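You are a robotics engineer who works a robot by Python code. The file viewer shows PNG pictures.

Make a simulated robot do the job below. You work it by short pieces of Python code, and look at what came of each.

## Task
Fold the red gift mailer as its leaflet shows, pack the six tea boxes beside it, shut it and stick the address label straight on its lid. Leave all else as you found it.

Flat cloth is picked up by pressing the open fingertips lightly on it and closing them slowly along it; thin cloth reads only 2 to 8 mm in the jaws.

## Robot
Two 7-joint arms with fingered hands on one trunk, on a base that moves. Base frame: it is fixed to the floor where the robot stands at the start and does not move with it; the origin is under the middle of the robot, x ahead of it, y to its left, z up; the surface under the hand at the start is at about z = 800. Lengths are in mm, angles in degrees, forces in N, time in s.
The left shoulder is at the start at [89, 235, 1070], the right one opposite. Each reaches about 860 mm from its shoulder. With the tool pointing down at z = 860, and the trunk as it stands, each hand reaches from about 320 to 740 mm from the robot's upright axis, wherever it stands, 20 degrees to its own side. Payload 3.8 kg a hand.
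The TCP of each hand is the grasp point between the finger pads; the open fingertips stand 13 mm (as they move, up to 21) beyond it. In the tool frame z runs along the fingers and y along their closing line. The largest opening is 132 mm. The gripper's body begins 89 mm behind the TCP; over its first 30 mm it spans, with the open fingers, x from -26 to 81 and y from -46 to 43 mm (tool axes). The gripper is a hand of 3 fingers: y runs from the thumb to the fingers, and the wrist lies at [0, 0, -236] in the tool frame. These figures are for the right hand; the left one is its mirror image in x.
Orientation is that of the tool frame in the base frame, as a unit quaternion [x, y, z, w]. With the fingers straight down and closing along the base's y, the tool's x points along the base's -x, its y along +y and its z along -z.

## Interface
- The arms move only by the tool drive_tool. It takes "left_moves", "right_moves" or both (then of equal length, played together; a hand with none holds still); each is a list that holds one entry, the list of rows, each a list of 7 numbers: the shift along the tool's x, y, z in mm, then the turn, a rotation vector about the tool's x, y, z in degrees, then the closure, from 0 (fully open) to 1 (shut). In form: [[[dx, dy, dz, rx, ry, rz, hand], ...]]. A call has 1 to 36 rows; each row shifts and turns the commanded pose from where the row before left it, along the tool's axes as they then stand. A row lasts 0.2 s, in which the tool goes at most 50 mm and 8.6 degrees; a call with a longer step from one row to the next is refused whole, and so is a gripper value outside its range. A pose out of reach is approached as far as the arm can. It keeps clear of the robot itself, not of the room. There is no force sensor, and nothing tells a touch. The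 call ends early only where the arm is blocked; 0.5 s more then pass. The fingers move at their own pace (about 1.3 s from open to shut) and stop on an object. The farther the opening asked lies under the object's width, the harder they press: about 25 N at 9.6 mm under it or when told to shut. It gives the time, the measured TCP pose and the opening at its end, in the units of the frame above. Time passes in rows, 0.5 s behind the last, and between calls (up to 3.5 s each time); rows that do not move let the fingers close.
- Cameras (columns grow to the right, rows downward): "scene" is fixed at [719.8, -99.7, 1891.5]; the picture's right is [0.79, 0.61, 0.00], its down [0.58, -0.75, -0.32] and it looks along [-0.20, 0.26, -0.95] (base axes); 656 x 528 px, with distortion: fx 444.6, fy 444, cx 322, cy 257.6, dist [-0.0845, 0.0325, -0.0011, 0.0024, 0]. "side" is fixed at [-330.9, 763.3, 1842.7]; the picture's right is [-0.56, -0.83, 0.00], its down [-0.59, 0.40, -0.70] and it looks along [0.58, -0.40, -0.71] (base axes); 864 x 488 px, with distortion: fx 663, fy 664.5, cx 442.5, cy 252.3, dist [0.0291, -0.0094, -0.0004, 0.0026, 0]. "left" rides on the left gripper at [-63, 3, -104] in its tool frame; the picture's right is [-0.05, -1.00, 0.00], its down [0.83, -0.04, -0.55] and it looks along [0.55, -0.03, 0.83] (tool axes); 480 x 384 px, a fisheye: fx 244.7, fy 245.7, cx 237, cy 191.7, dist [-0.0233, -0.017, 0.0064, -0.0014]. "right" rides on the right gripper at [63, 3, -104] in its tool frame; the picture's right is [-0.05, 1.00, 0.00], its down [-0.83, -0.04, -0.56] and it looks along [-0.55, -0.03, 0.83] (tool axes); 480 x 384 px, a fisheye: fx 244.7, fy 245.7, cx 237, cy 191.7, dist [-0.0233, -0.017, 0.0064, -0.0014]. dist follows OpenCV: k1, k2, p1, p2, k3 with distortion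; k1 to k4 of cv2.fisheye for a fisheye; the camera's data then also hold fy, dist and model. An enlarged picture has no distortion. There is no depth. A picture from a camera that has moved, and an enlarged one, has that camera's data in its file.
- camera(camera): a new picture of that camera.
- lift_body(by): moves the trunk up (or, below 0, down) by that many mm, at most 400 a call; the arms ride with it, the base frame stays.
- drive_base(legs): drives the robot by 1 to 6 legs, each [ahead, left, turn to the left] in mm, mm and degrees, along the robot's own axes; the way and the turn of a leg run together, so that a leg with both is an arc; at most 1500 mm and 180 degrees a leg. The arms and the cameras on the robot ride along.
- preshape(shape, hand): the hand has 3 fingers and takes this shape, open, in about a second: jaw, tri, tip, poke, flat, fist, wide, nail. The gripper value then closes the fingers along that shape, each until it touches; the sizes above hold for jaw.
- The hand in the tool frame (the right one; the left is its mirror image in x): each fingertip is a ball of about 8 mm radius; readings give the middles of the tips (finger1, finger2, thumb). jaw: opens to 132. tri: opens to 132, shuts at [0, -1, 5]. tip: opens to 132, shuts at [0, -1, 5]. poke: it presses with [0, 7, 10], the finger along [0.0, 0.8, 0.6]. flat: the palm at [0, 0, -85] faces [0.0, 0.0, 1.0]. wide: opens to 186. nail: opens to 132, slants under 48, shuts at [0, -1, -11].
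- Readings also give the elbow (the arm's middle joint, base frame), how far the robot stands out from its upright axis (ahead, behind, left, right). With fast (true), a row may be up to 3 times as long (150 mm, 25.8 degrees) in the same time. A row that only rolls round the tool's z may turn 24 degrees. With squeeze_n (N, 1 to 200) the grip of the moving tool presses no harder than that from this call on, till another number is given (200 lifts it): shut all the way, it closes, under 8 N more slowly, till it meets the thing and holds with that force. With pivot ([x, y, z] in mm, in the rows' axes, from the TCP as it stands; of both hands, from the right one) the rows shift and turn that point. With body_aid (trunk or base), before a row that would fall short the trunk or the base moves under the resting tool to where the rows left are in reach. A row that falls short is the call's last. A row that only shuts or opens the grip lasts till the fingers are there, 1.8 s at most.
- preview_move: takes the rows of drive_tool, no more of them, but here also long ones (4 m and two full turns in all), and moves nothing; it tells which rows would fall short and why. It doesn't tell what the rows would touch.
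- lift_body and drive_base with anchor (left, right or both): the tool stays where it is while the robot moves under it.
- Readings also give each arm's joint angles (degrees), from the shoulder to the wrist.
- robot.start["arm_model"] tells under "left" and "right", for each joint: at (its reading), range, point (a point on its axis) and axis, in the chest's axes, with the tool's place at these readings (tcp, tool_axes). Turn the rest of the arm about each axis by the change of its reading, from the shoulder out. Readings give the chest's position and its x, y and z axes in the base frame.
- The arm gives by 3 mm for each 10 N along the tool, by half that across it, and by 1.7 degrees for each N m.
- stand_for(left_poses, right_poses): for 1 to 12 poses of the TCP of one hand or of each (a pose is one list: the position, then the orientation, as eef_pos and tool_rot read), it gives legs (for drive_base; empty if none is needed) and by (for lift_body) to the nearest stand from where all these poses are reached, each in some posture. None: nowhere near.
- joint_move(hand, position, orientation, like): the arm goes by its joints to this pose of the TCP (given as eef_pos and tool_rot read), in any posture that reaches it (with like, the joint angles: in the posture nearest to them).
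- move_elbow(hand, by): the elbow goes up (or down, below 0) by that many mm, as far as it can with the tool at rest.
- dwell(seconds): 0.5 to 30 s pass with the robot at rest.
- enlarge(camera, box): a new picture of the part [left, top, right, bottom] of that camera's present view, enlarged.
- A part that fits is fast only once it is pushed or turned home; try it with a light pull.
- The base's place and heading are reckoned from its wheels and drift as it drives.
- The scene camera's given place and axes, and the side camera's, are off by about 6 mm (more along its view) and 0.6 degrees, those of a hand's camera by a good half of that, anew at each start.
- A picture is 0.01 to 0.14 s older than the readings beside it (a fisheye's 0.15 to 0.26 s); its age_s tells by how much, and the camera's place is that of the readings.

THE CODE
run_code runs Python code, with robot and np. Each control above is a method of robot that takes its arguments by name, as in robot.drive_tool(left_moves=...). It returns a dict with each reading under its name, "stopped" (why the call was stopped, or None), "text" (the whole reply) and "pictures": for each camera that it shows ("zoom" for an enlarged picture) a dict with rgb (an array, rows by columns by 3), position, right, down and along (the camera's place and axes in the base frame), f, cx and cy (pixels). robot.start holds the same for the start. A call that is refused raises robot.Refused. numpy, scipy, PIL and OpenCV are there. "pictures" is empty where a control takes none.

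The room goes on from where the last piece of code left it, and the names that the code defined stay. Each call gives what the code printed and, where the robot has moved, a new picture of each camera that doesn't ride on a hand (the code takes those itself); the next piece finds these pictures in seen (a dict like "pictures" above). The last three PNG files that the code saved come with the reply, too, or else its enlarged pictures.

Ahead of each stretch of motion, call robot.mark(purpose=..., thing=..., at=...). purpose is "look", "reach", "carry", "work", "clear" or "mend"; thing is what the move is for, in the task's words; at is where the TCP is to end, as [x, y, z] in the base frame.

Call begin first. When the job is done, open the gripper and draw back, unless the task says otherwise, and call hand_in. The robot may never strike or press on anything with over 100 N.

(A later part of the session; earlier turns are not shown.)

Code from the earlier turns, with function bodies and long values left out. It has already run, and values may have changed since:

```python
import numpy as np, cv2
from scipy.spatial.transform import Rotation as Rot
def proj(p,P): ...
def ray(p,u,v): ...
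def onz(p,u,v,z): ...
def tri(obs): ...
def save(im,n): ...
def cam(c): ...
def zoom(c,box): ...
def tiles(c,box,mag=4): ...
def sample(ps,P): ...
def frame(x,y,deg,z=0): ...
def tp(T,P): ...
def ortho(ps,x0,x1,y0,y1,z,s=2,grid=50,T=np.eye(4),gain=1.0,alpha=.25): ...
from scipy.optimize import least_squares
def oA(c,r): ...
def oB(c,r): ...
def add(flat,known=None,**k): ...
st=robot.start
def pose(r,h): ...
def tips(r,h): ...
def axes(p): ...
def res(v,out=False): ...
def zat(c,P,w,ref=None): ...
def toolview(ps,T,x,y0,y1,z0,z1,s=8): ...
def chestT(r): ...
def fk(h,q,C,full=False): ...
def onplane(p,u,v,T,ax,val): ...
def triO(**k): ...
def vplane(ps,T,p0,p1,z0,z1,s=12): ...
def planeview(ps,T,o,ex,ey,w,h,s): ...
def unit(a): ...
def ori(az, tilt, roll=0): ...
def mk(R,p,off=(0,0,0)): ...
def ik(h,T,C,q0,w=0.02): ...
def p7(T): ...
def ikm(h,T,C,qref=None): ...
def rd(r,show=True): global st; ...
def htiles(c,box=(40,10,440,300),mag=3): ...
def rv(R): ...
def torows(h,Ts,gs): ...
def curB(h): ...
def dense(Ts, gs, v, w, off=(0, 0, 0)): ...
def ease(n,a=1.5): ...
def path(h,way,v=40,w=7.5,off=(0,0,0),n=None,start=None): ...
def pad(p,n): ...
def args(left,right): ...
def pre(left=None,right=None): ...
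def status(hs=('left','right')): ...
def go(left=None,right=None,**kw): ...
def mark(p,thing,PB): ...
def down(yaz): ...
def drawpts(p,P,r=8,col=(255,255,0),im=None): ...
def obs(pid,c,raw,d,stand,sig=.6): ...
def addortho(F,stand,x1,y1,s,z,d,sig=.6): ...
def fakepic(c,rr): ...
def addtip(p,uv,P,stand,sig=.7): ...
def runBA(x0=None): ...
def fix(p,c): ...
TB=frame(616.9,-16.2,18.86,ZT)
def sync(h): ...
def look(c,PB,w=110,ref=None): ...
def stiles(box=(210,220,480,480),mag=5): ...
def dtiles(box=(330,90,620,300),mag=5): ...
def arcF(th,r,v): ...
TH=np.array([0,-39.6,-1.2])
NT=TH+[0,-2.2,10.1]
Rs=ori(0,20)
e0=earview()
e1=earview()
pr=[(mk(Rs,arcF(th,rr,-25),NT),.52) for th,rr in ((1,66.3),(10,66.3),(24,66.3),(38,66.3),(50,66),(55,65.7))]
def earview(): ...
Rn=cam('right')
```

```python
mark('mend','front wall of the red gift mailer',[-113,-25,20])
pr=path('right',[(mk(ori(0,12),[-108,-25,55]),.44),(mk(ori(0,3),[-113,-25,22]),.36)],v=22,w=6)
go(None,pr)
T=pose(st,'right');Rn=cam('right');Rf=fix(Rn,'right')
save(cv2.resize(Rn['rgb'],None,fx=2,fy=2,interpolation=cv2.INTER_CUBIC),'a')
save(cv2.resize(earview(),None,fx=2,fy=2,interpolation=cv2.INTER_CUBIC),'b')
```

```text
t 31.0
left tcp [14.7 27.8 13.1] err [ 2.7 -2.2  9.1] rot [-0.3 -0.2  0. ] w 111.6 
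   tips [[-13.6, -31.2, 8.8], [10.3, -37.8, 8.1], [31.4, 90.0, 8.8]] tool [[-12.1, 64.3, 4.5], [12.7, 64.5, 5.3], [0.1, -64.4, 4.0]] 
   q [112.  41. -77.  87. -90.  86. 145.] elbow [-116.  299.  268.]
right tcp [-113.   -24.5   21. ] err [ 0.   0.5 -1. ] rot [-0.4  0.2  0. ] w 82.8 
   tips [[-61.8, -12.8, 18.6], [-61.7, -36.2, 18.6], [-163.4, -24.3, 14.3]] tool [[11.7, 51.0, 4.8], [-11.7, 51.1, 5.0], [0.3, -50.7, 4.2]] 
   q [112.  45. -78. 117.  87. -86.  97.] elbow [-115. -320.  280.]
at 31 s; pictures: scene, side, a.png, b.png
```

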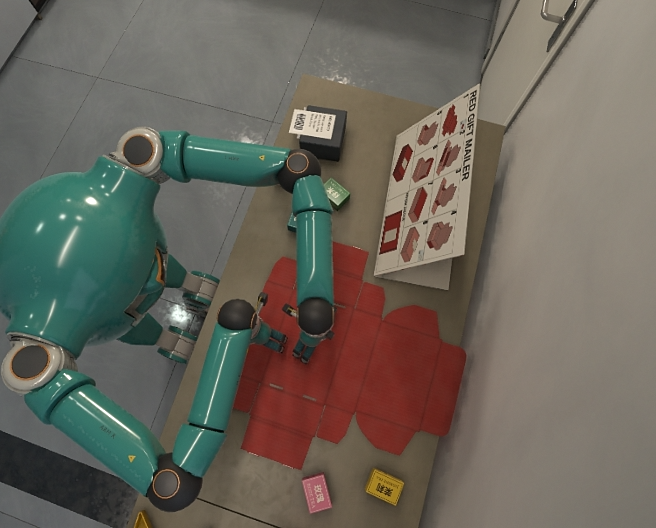

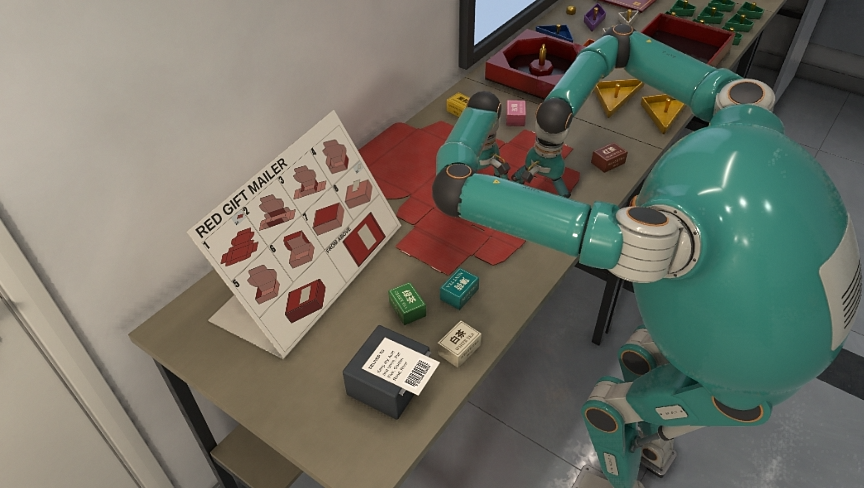

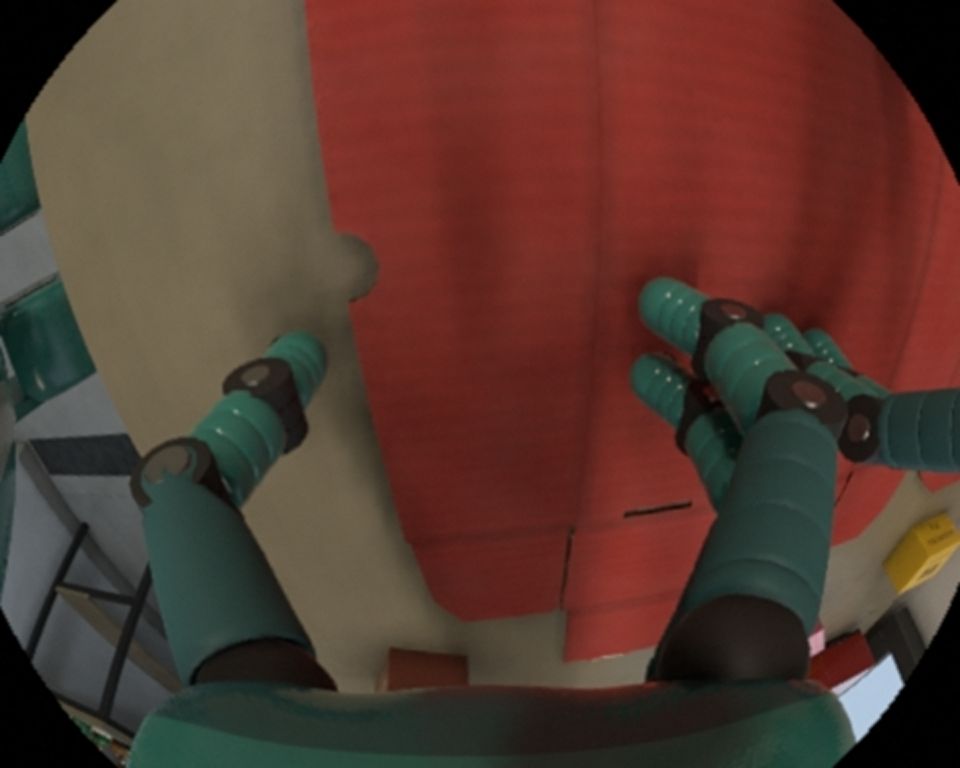

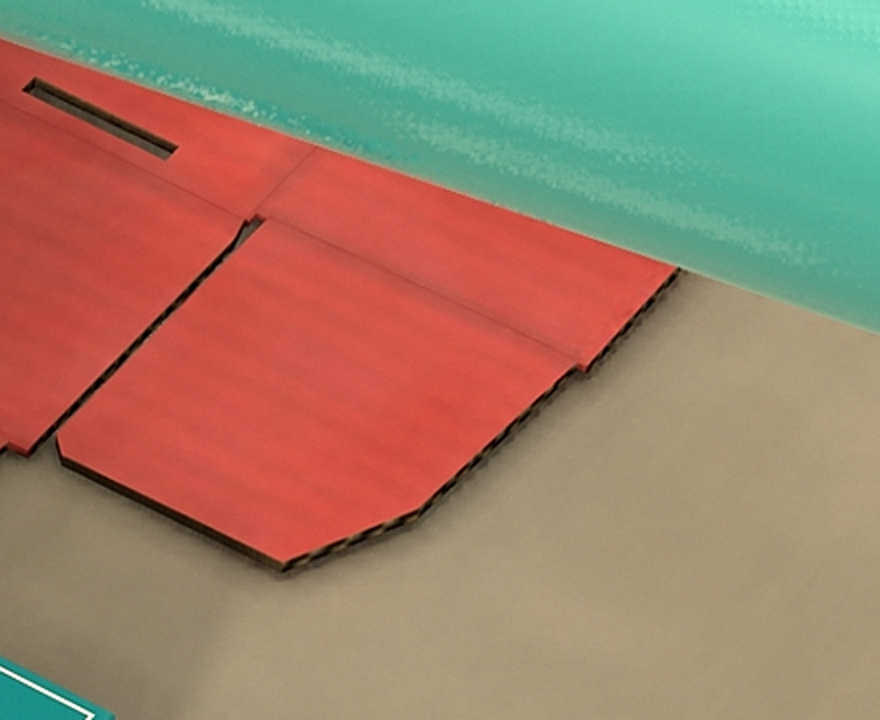

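```python
TH=np.array([0,-50.8,4.4]);Rs=ori(0,3)
CP=TH+Rs.T@np.array([6.3,0,-4.5])
pr=path('right',[mk(Rs,[-159,-25,6],TH)],v=5,off=TH)
pr+=path('right',[mk(Rs,[-150.3,-25,6],TH)],v=4,off=TH,start=pr[-1])
pr+=[(mk(ori(0,tl_),arcF(th,rr,-25),CP),.36) for th,rr,tl_ in ((5,66,3),(12,66,4),(21,66,6),(30,66,8),(35,66,9))]
mark('work','front wall of the red gift mailer',pr[-1][0])
go(None,pr)
save(cv2.resize(earview(),None,fx=2,fy=2,interpolation=cv2.INTER_CUBIC),'a')
Rn=cam('right');save(cv2.resize(Rn['rgb'],None,fx=2,fy=2,interpolation=cv2.INTER_CUBIC),'b')
```

```text
t 34.1
left tcp [14.8 28.2 13.2] err [ 2.8 -1.8  9.2] rot [-0.4 -0.1  0. ] w 111.8 
   tips [[-13.0, -30.0, 7.7], [10.4, -37.4, 8.3], [31.6, 90.4, 8.8]] tool [[-11.9, 63.4, 5.8], [12.7, 64.5, 5.3], [0.1, -64.4, 4.0]] 
   q [111.  41. -77.  87. -90.  86. 145.] elbow [-116.  299.  268.]
right tcp [-89.3 -25.   54.8] err [0.  0.  1.8] rot [-0.4 -0.1 -0. ] w 84.6 
   tips [[-38.1, -13.3, 58.1], [-38.0, -36.7, 58.1], [-138.7, -24.7, 42.6]] tool [[11.7, 51.0, 4.8], [-11.7, 51.1, 5.0], [0.3, -50.7, 4.2]] 
   q [115.  46. -76. 118.  85. -89.  98.] elbow [-117. -323.  301.]
at 34 s; pictures: scene, side, a.png, b.png
```

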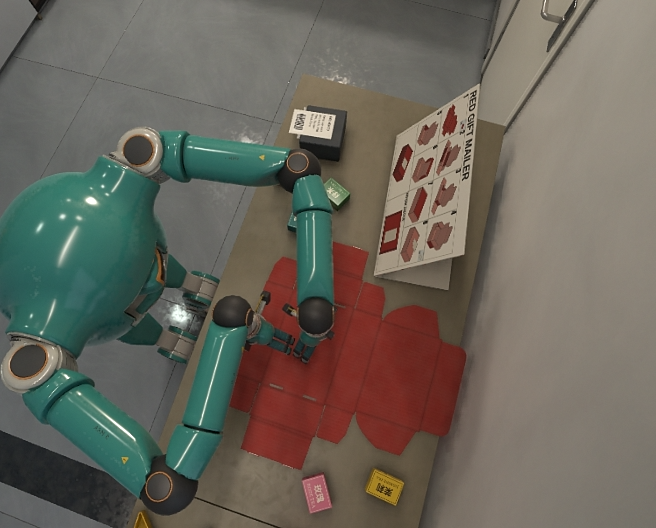

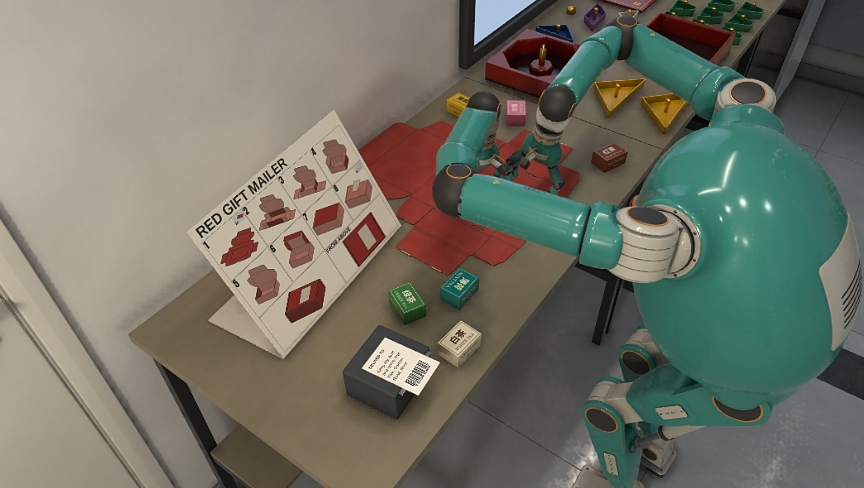

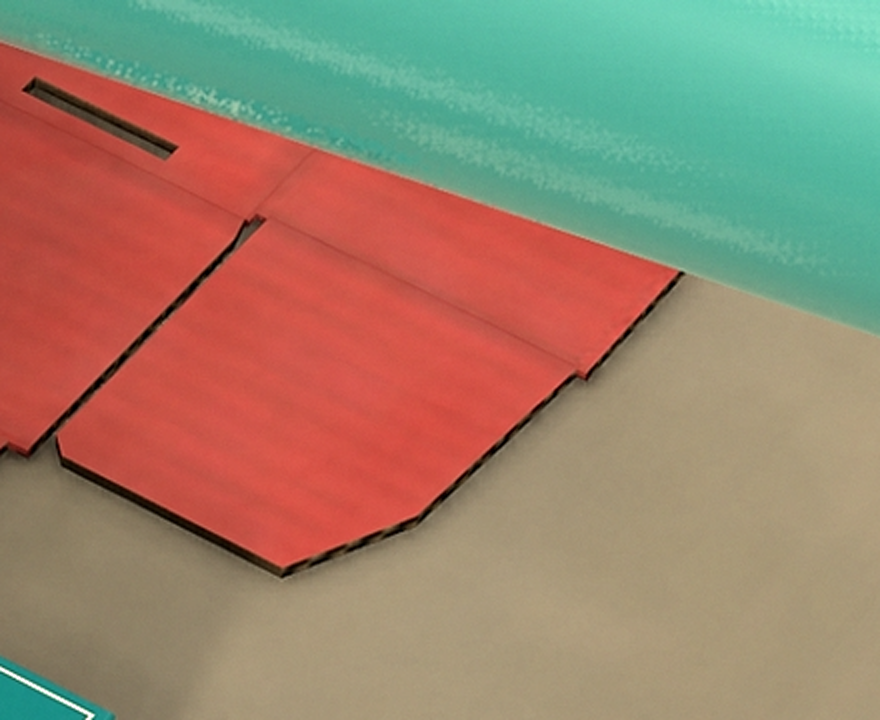

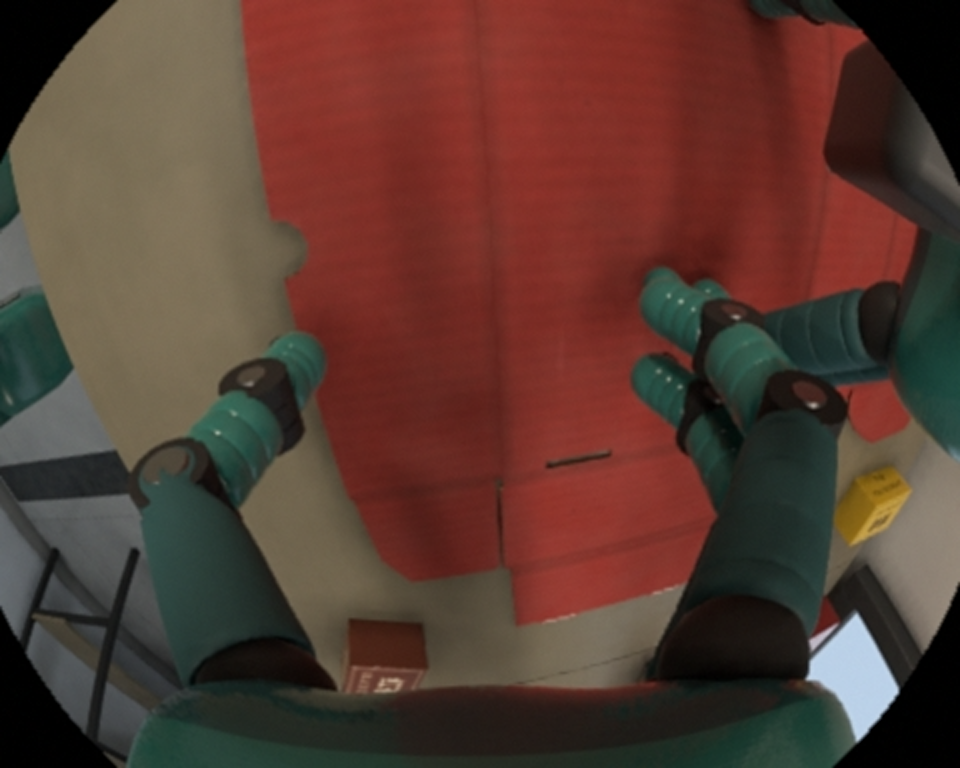

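```python
TH=np.array([0,-39.6,-1.2]);NT=TH+[0,-2.2,10.1]
Rs=ori(90,20)
pr=path('right',[(mk(ori(45,14),[-105,-105,62]),.45),(mk(Rs,[-106,-205,8],NT),.52)],v=30)
pre(None,pr)
mark('reach','right front ear of the red gift mailer',pr[-1][0])
go(None,pr)
TR=htiles('right',(80,0,440,330));TS=stiles()
save(np.hstack([ortho(TR,-180,-20,-240,-100,2,5,grid=10,T=TB,gain=1.4,alpha=.15),ortho(TS,-180,-20,-240,-100,1,5,grid=10,T=TB,gain=1.4,alpha=.15)]),'a')
```

```text
every row is in reach
right fingertips at the last pose, as now bent (base frame): [[543.0, -167.0, 846.0], [566.0, -159.0, 846.0], [585.0, -254.0, 813.0]]
t 37.4
left tcp [14.7 27.8 13.3] err [ 2.7 -2.2  9.3] rot [-0.2 -0.2  0. ] w 111.8 
   tips [[-12.9, -31.0, 8.2], [10.3, -37.9, 8.2], [31.6, 90.4, 8.0]] tool [[-11.5, 63.9, 5.2], [12.7, 64.5, 5.3], [0.2, -64.9, 5.2]] 
   q [111.  41. -78.  87. -90.  85. 145.] elbow [-112.  300.  271.]
right tcp [-106.6 -168.1   31.8] err [-0.6  0.7  1.1] rot [-0.1 -0.1 -0.3] w 65.3 
   tips [[-118.6, -135.1, 43.5], [-94.3, -135.8, 44.3], [-106.4, -201.6, 19.8]] tool [[12.2, 34.9, 0.2], [-12.1, 34.7, -0.7], [-0.3, -35.6, -0.2]] 
   q [ 95.  85. -70. 128.  99. -63. -26.] elbow [-254. -505.  296.]
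at 37 s; pictures: scene, side, a.png
```

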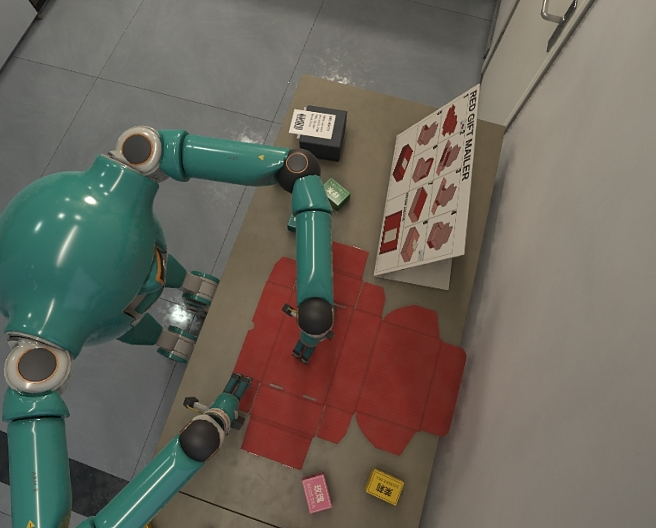

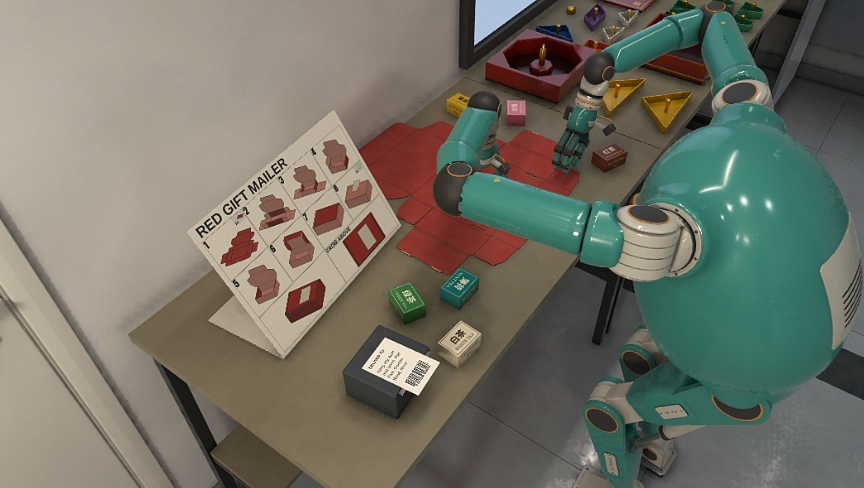

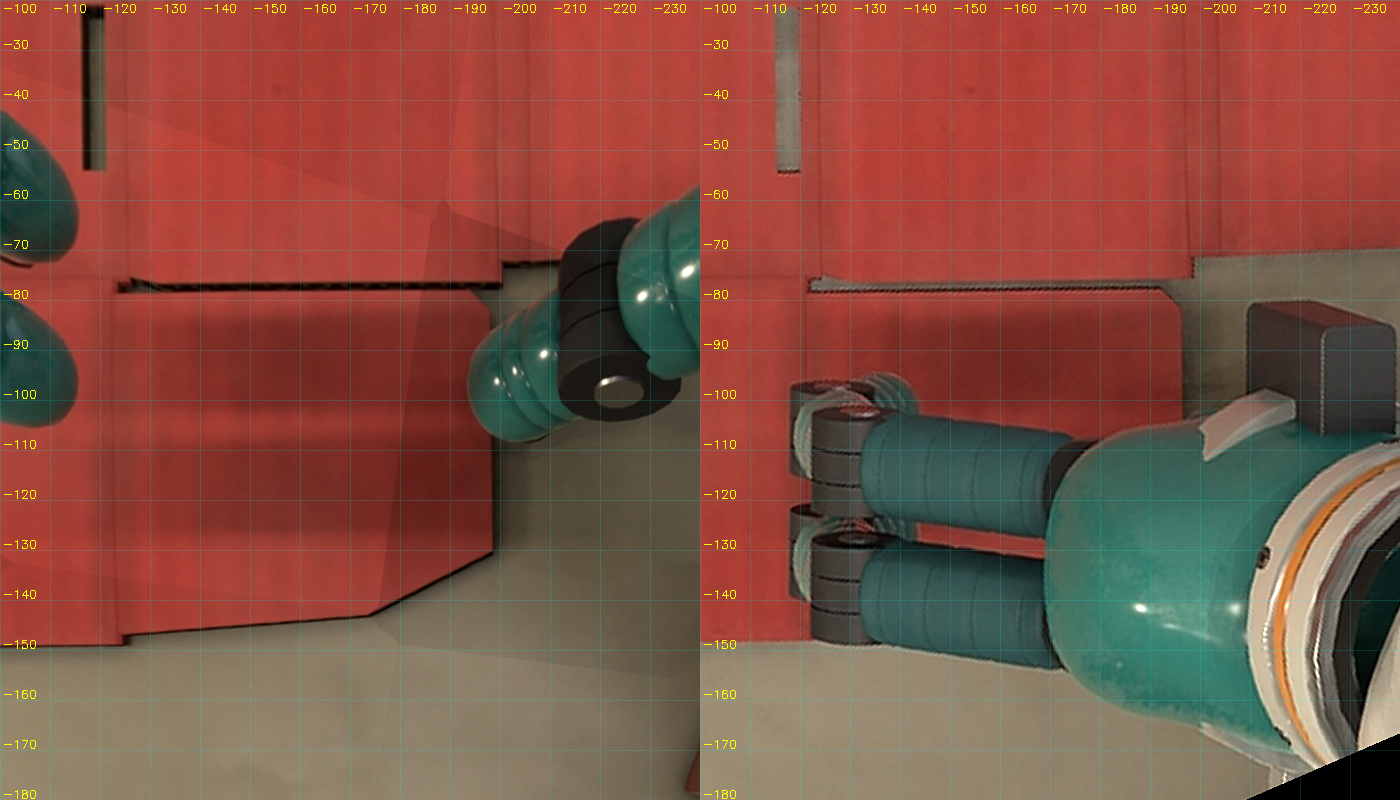

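```python
T=pose(st,'right');Rn=cam('right');Rf=fix(Rn,'right')
zc=zat('right',tp(T,[0,-45,-12]),150,Rn)
save(np.hstack([cv2.resize(drawpts(zc,tips(st,'right')[2]),(768,768)),cv2.resize(Rn['rgb'],None,fx=2,fy=2,interpolation=cv2.INTER_CUBIC)]),'a')
```

```text
at 37 s; pictures: a.png
```

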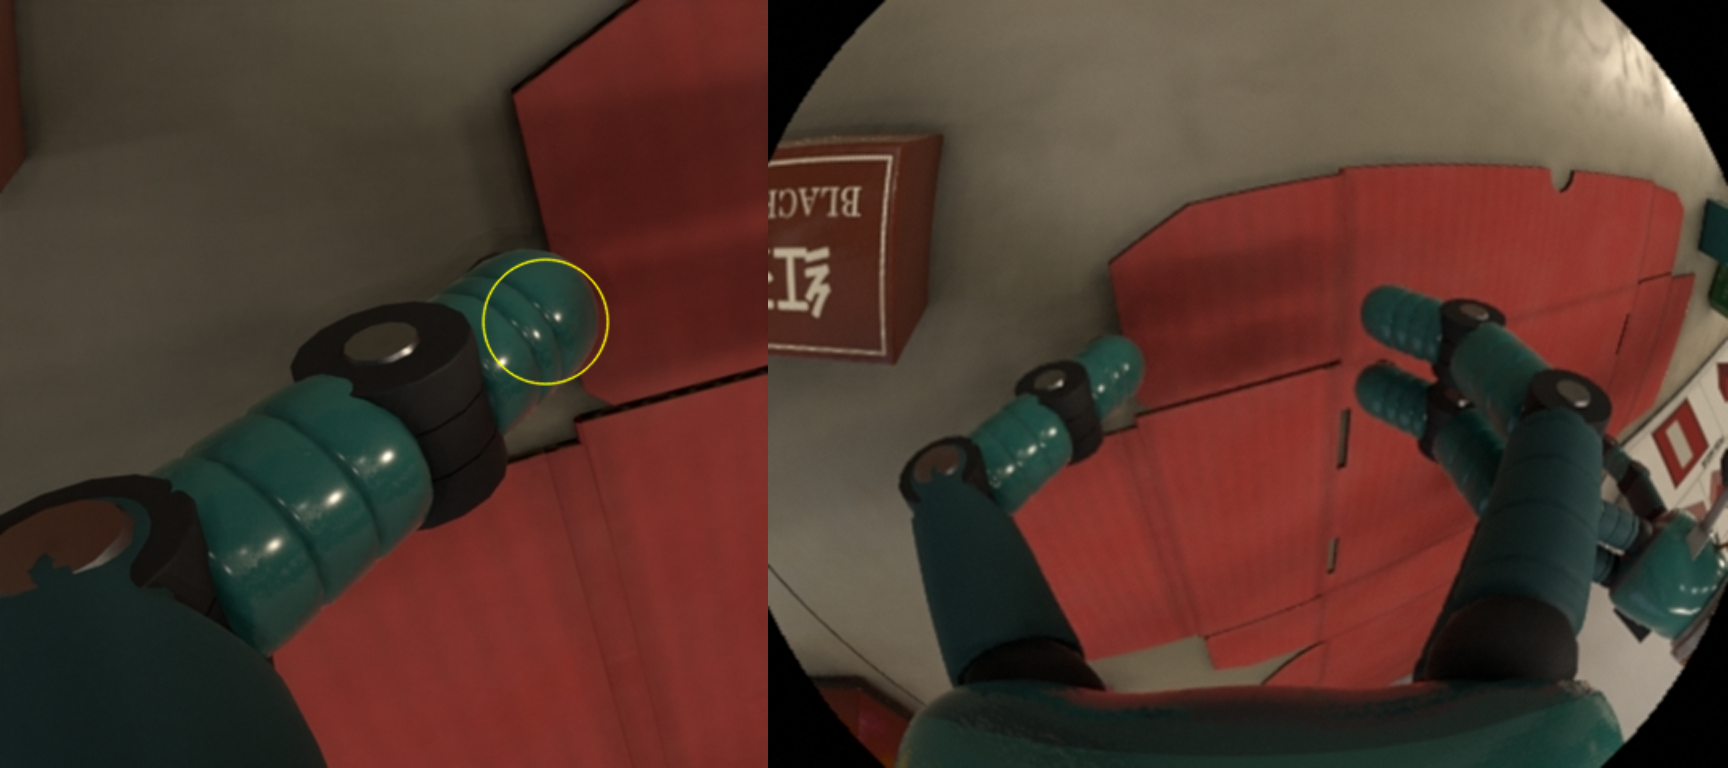

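```python
pr=path('right',[mk(Rs,[-106,-205,-3.5],NT)],v=5,off=NT)
mark('reach','right front ear of the red gift mailer',pr[-1][0])
go(None,pr)
```

```text
t 38.5
left tcp [14.7 27.8 12.9] err [ 2.7 -2.2  8.9] rot [-0.4 -0.1  0. ] w 111.3 
   tips [[-12.9, -31.0, 8.0], [10.3, -37.8, 8.0], [31.1, 90.1, 8.8]] tool [[-11.5, 63.9, 5.2], [12.7, 64.5, 5.3], [-0.2, -64.4, 3.7]] 
   q [111.  41. -78.  87. -90.  85. 145.] elbow [-112.  295.  275.]
right tcp [-106.9 -168.7   20.3] err [-0.9  0.1  1.1] rot [-0.2 -0.2 -0.3] w 64.0 
   tips [[-118.4, -131.6, 33.8], [-94.5, -132.5, 33.5], [-106.5, -207.5, 9.1]] tool [[11.7, 39.5, -0.2], [-12.2, 38.6, -0.1], [-0.5, -40.3, -2.6]] 
   q [ 94.  84. -71. 128.  97. -62. -26.] elbow [-252. -504.  295.]
at 39 s; pictures: scene, side
```

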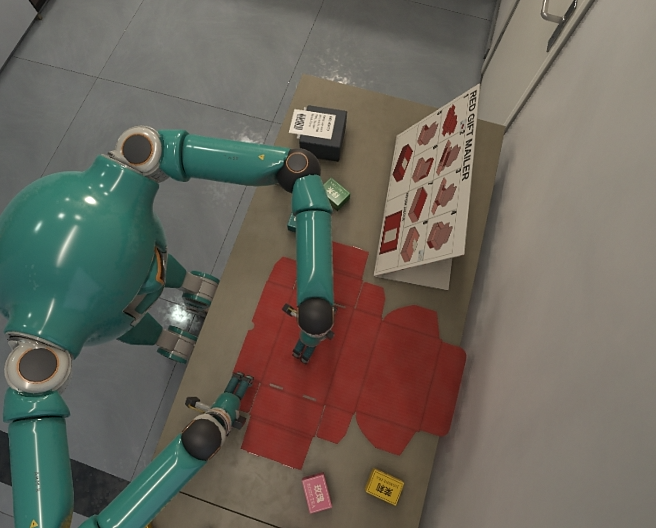

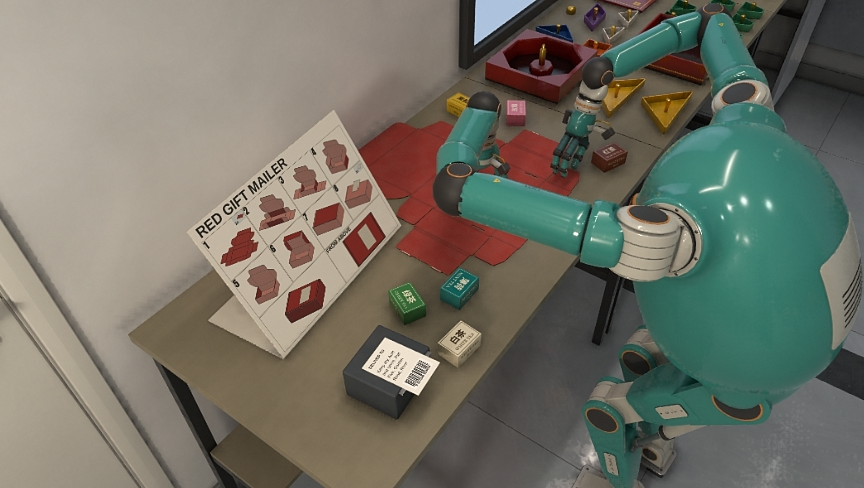

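```python
def arcE(th,r,u=-106,vh=-121.8): t=np.radians(th);return [u,vh-r*np.cos(t),r*np.sin(t)-1]
pr=path('right',[mk(Rs,[-106,-192,-4.5],NT)],v=4.5,off=NT)
pr+=[(mk(Rs,arcE(th,70.2),NT),.52) for th in (1,8,20,34,48,62,74,82)]
mark('work','right front ear of the red gift mailer',pr[-1][0])
go(None,pr)
Rn=cam('right');save(cv2.resize(Rn['rgb'],None,fx=2,fy=2,interpolation=cv2.INTER_CUBIC),'a')
save(look('side',[-100,-140,30],144)['rgb'],'b')
```

```text
t 41.6
left tcp [14.6 27.7 13.2] err [ 2.6 -2.3  9.2] rot [-0.2 -0.2  0. ] w 111.6 
   tips [[-13.0, -31.1, 8.1], [10.3, -38.0, 8.1], [31.1, 89.9, 9.4]] tool [[-11.5, 63.9, 5.2], [12.7, 64.5, 5.3], [-0.2, -64.4, 3.7]] 
   q [110.  41. -78.  86. -90.  85. 145.] elbow [-115.  297.  273.]
right tcp [-107.6  -93.6   92.8] err [-1.6  1.7  1.6] rot [-0.5  0.1 -0. ] w 63.2 
   tips [[-119.3, -56.5, 106.2], [-95.4, -57.3, 105.8], [-108.0, -127.1, 84.4]] tool [[11.7, 39.5, -0.2], [-12.2, 38.6, -0.1], [0.3, -34.3, -3.3]] 
   q [105.  73. -67. 126. 101. -71. -13.] elbow [-197. -455.  310.]
at 43 s; pictures: scene, side, a.png, b.png
```

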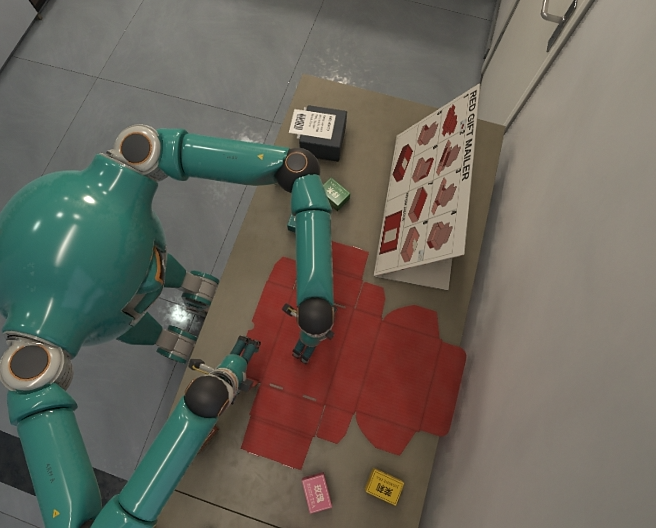

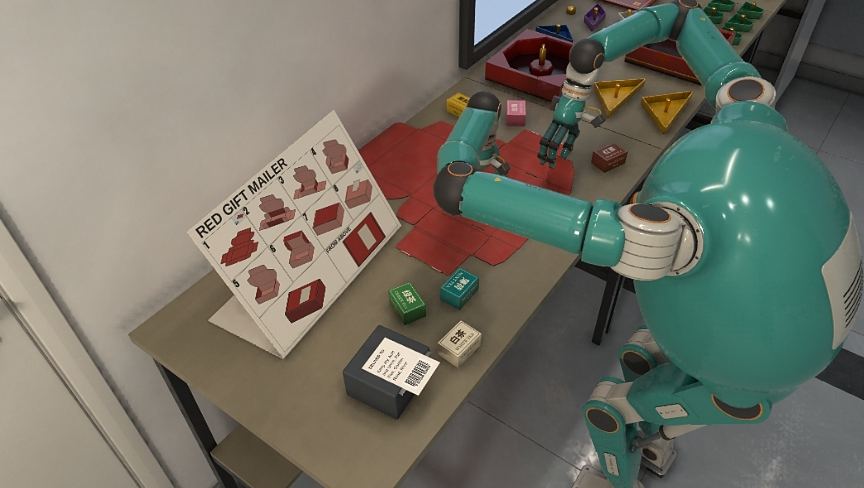

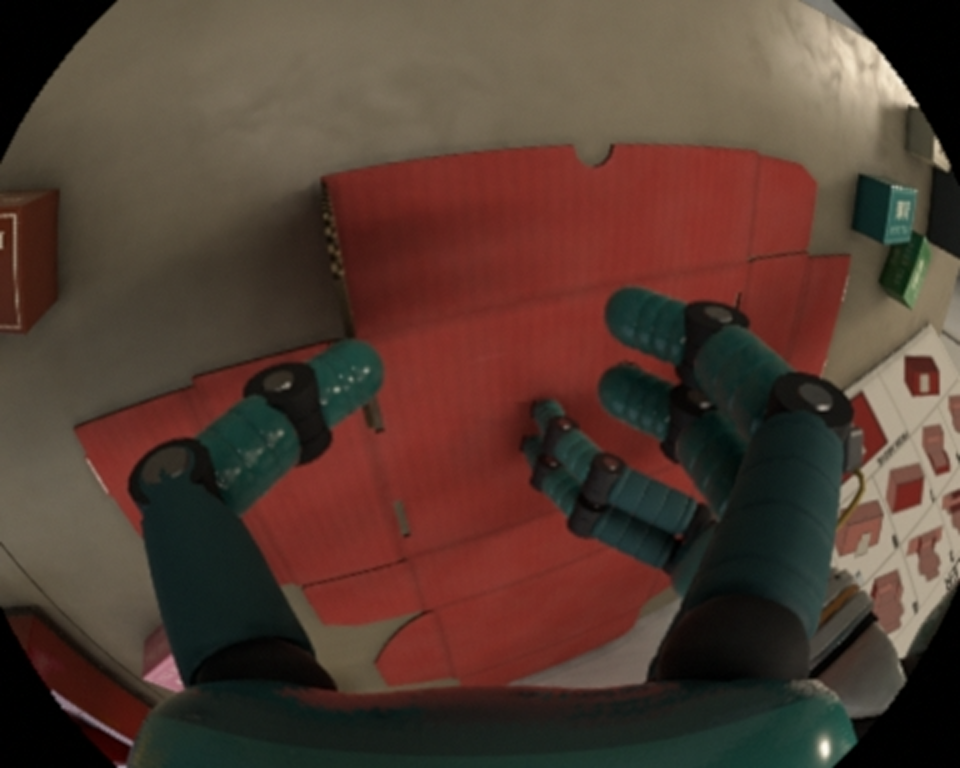

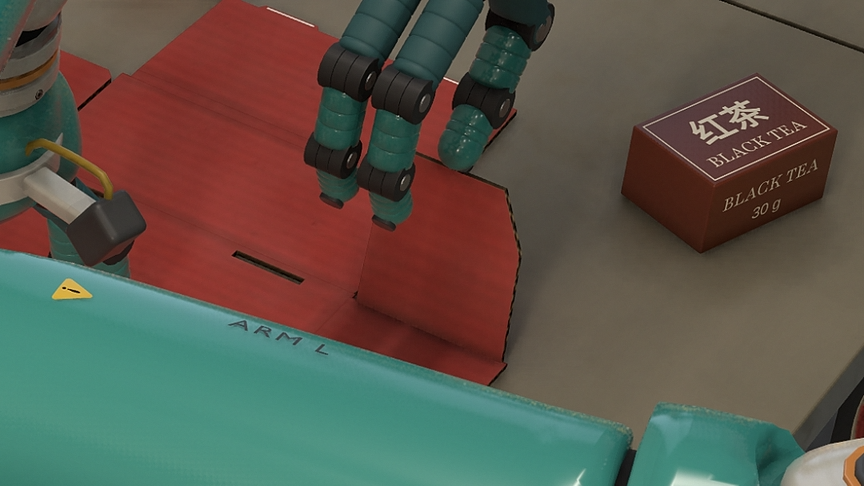

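```python
pr=path('right',[(mk(ori(90,17),[-107,-100,102]),.5),(mk(ori(90,5),[-122,-138,98]),.45)],v=14,w=5)
mark('reach','right front ear of the red gift mailer',pr[-1][0])
go(None,pr)
Rn=cam('right');save(cv2.resize(Rn['rgb'],None,fx=2,fy=2,interpolation=cv2.INTER_CUBIC),'a')
zs=look('side',[-100,-140,30],144);save(zs['rgb'],'b')
```

```text
t 44.3
left tcp [14.7 27.8 13.3] err [ 2.7 -2.2  9.3] rot [-0.2 -0.2  0. ] w 112.1 
   tips [[-12.9, -31.0, 8.2], [10.3, -37.9, 8.2], [31.4, 90.7, 7.8]] tool [[-11.5, 63.9, 5.2], [12.7, 64.5, 5.3], [-0.1, -65.1, 5.4]] 
   q [110.  41. -78.  86. -90.  85. 145.] elbow [-115.  297.  273.]
right tcp [-124.  -137.3   96.9] err [-2.   0.7 -1.1] rot [-0.4 -0.1 -0.3] w 72.3 
   tips [[-135.4, -92.7, 95.5], [-111.0, -92.7, 94.7], [-125.0, -181.7, 89.5]] tool [[11.6, 44.3, 5.0], [-12.8, 44.3, 5.8], [0.7, -44.9, 3.8]] 
   q [111.  72. -69. 128. 101. -85.  -8.] elbow [-190. -448.  332.]
at 44 s; pictures: scene, side, a.png, b.png
```

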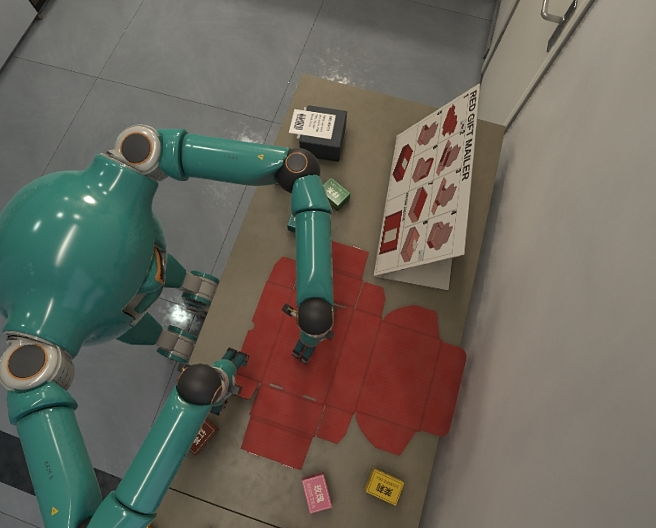

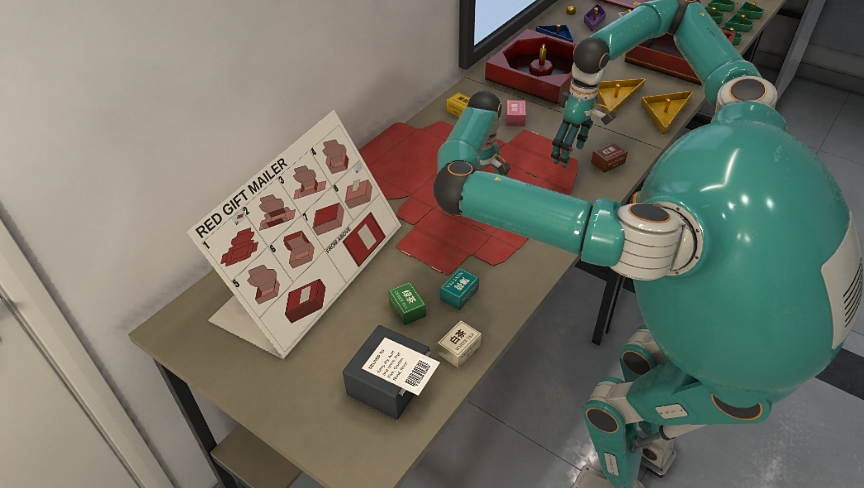

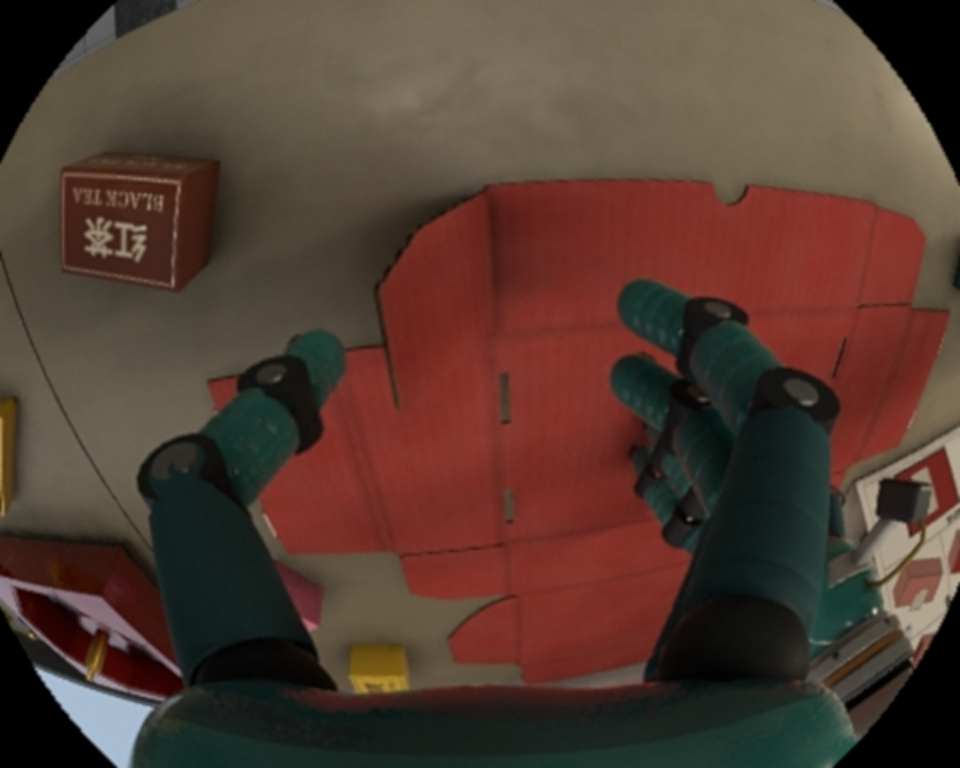

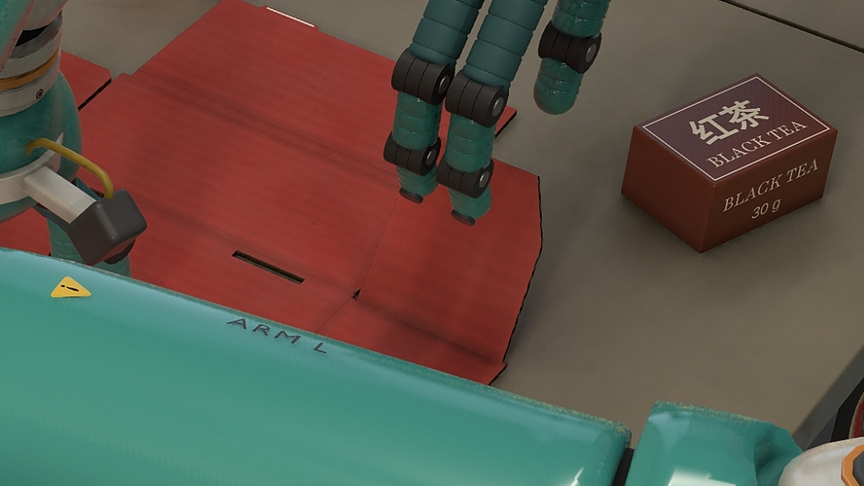

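```python
def hinge(p,ax,deg):
    E=np.eye(4);R=Rot.from_rotvec(np.array(ax,float)*deg,degrees=True).as_matrix();p=np.array(list(p)+[0.]);E[:3,:3]=R;E[:3,3]=p-R@p;return E
def mir(P,s): return [(u,v*s) for u,v in P]
PAN={'floor':(None,None,None,[(-79.8,-123.2),(79.8,-123.2),(79.8,123.2),(-79.8,123.2)]),
'F':('floor',(-79.8,0),(0,1,0),[(-79.8,-120.2),(-79.8,120.2),(-151.7,120.2),(-151.7,11),(-141,0),(-151.7,-11),(-151.7,-120.2)]),
'B':('floor',(79.8,0),(0,-1,0),[(79.8,-120.2),(79.8,120.2),(152.5,120.2),(152.5,-120.2)]),
'lid':('B',(152.5,0),(0,-1,0),[(152.5,-112.2),(152.5,112.2),(306.6,112.2),(306.6,-112.2)]),
'tuck':('lid',(306.6,0),(0,-1,0),[(306.6,-107.2),(306.6,107.2),(352,107.2),(367,100),(373,86),(373,-86),(367,-100),(352,-107.2)])}
for n,s in (('L',1),('R',-1)):
    PAN['eF'+n]=('F',(0,120.2*s),(s,0,0),mir([(-81.8,120.2),(-81.8,190.5),(-86,195),(-133.6,195),(-146,169),(-149.5,120.2)],s))
    PAN['eB'+n]=('B',(0,120.2*s),(s,0,0),mir([(82.3,120.2),(82.3,190.5),(86.5,195),(134,195),(146.5,169),(150,120.2)],s))
    PAN['S'+n]=('floor',(0,123.2*s),(s,0,0),mir([(-79.8,123.2),(79.8,123.2),(79.8,197),(-79.8,197)],s))
    PAN['T'+n]=('S'+n,(0,197*s),(s,0,0),mir([(-76.3,197),(76.3,197),(76.3,203),(-76.3,203)],s))
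    PAN['I'+n]=('T'+n,(0,203*s),(s,0,0),mir([(-76.3,203),(76.3,203),(73.3,274.3),(57,274.3),(55,277.3),(29,277.3),(27,274.3),(-27,274.3),(-29,277.3),(-55,277.3),(-57,274.3),(-73.3,274.3)],s))
    PAN['d'+n]=('lid',(0,112.2*s),(s,0,0),mir([(155,112.2),(157,122),(165,137),(181,153),(200,166),(220,175.5),(277,175.5),(299,112.2)],s))
ST={k:0. for k in PAN};ST.update(u=2.0,v=-0.3,yaw=.75,z=1.0,rx=0.,ry=0.)
def boxT(S=None):
    S=S or ST;T=frame(S['u'],S['v'],S['yaw'],S['z']);T[:3,:3]=T[:3,:3]@Rot.from_euler('xy',[S['rx'],S['ry']],degrees=True).as_matrix();return T
def panT(S=None):
    S=S or ST;Ts={}
    for k,(par,p,ax,poly) in PAN.items(): Ts[k]=boxT(S) if par is None else Ts[par]@hinge(p,ax,S[k])
    return Ts
def polys(S=None,dz=0): return {k:tp(T,[(u,v,dz) for u,v in PAN[k][3]]) for k,T in panT(S).items()}
def overlay(p,S=None,gain=1.4,sc=1,only=None):
    im=np.clip(p['rgb']*gain,0,255).astype(np.uint8)
    if sc!=1: im=cv2.resize(im,None,fx=sc,fy=sc,interpolation=cv2.INTER_CUBIC)
    for k,P in polys(S).items():
        if only and k not in only: continue
        Q=np.concatenate([np.linspace(a,b,8) for a,b in zip(P,np.roll(P,-1,0))]);W=tp(TB,Q)
        if ((W-p['position'])@p['along']).min()<5: continue
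        uv=((proj(p,W)+.5)*sc-.5)*8;cv2.polylines(im,[np.clip(uv,-1e6,1e6).astype(np.int32)],True,(0,255,255),1,cv2.LINE_AA,3)
    return im
def fit(obs_,keys,prior=None):
    # obs_: (pic, panel, (u,v) on the flat blank, pixel)
    def f(x):
        S=dict(ST);S.update(zip(keys,x));Ts=panT(S)
        r=[(proj(p,tp(TB@Ts[k],[q[0],q[1],q[2] if len(q)>2 else 0]))-np.array(px))*np.linalg.norm(tp(TB,[0,0,50])-p['position'])/p['f'] for p,k,q,px in obs_]
        return np.concatenate(r+[(x-x0)*1e-3])
    x0=np.array([ST[k] for k in keys],float);s=least_squares(f,x0);ST.update(zip(keys,[float(a) for a in s.x]))
    print({k:round(ST[k],1) for k in keys},'res',s.fun[:-len(keys)].round(1))
ST['eFR']=60
fit([(zs,'eFR',(-133.6,-195),(539,177)),(zs,'eFR',(-146,-169),(541,249))],['eFR'])
save(overlay(zs),'a');save(overlay(fix(Rn,'right'),sc=2),'b');save(overlay(look('scene',[100,0,0],300),sc=2),'c')
```

```text
{'eFR': 53.0} res [ 0.1 -0.2  0.  -0.3]
at 44 s; pictures: a.png, b.png, c.png
```

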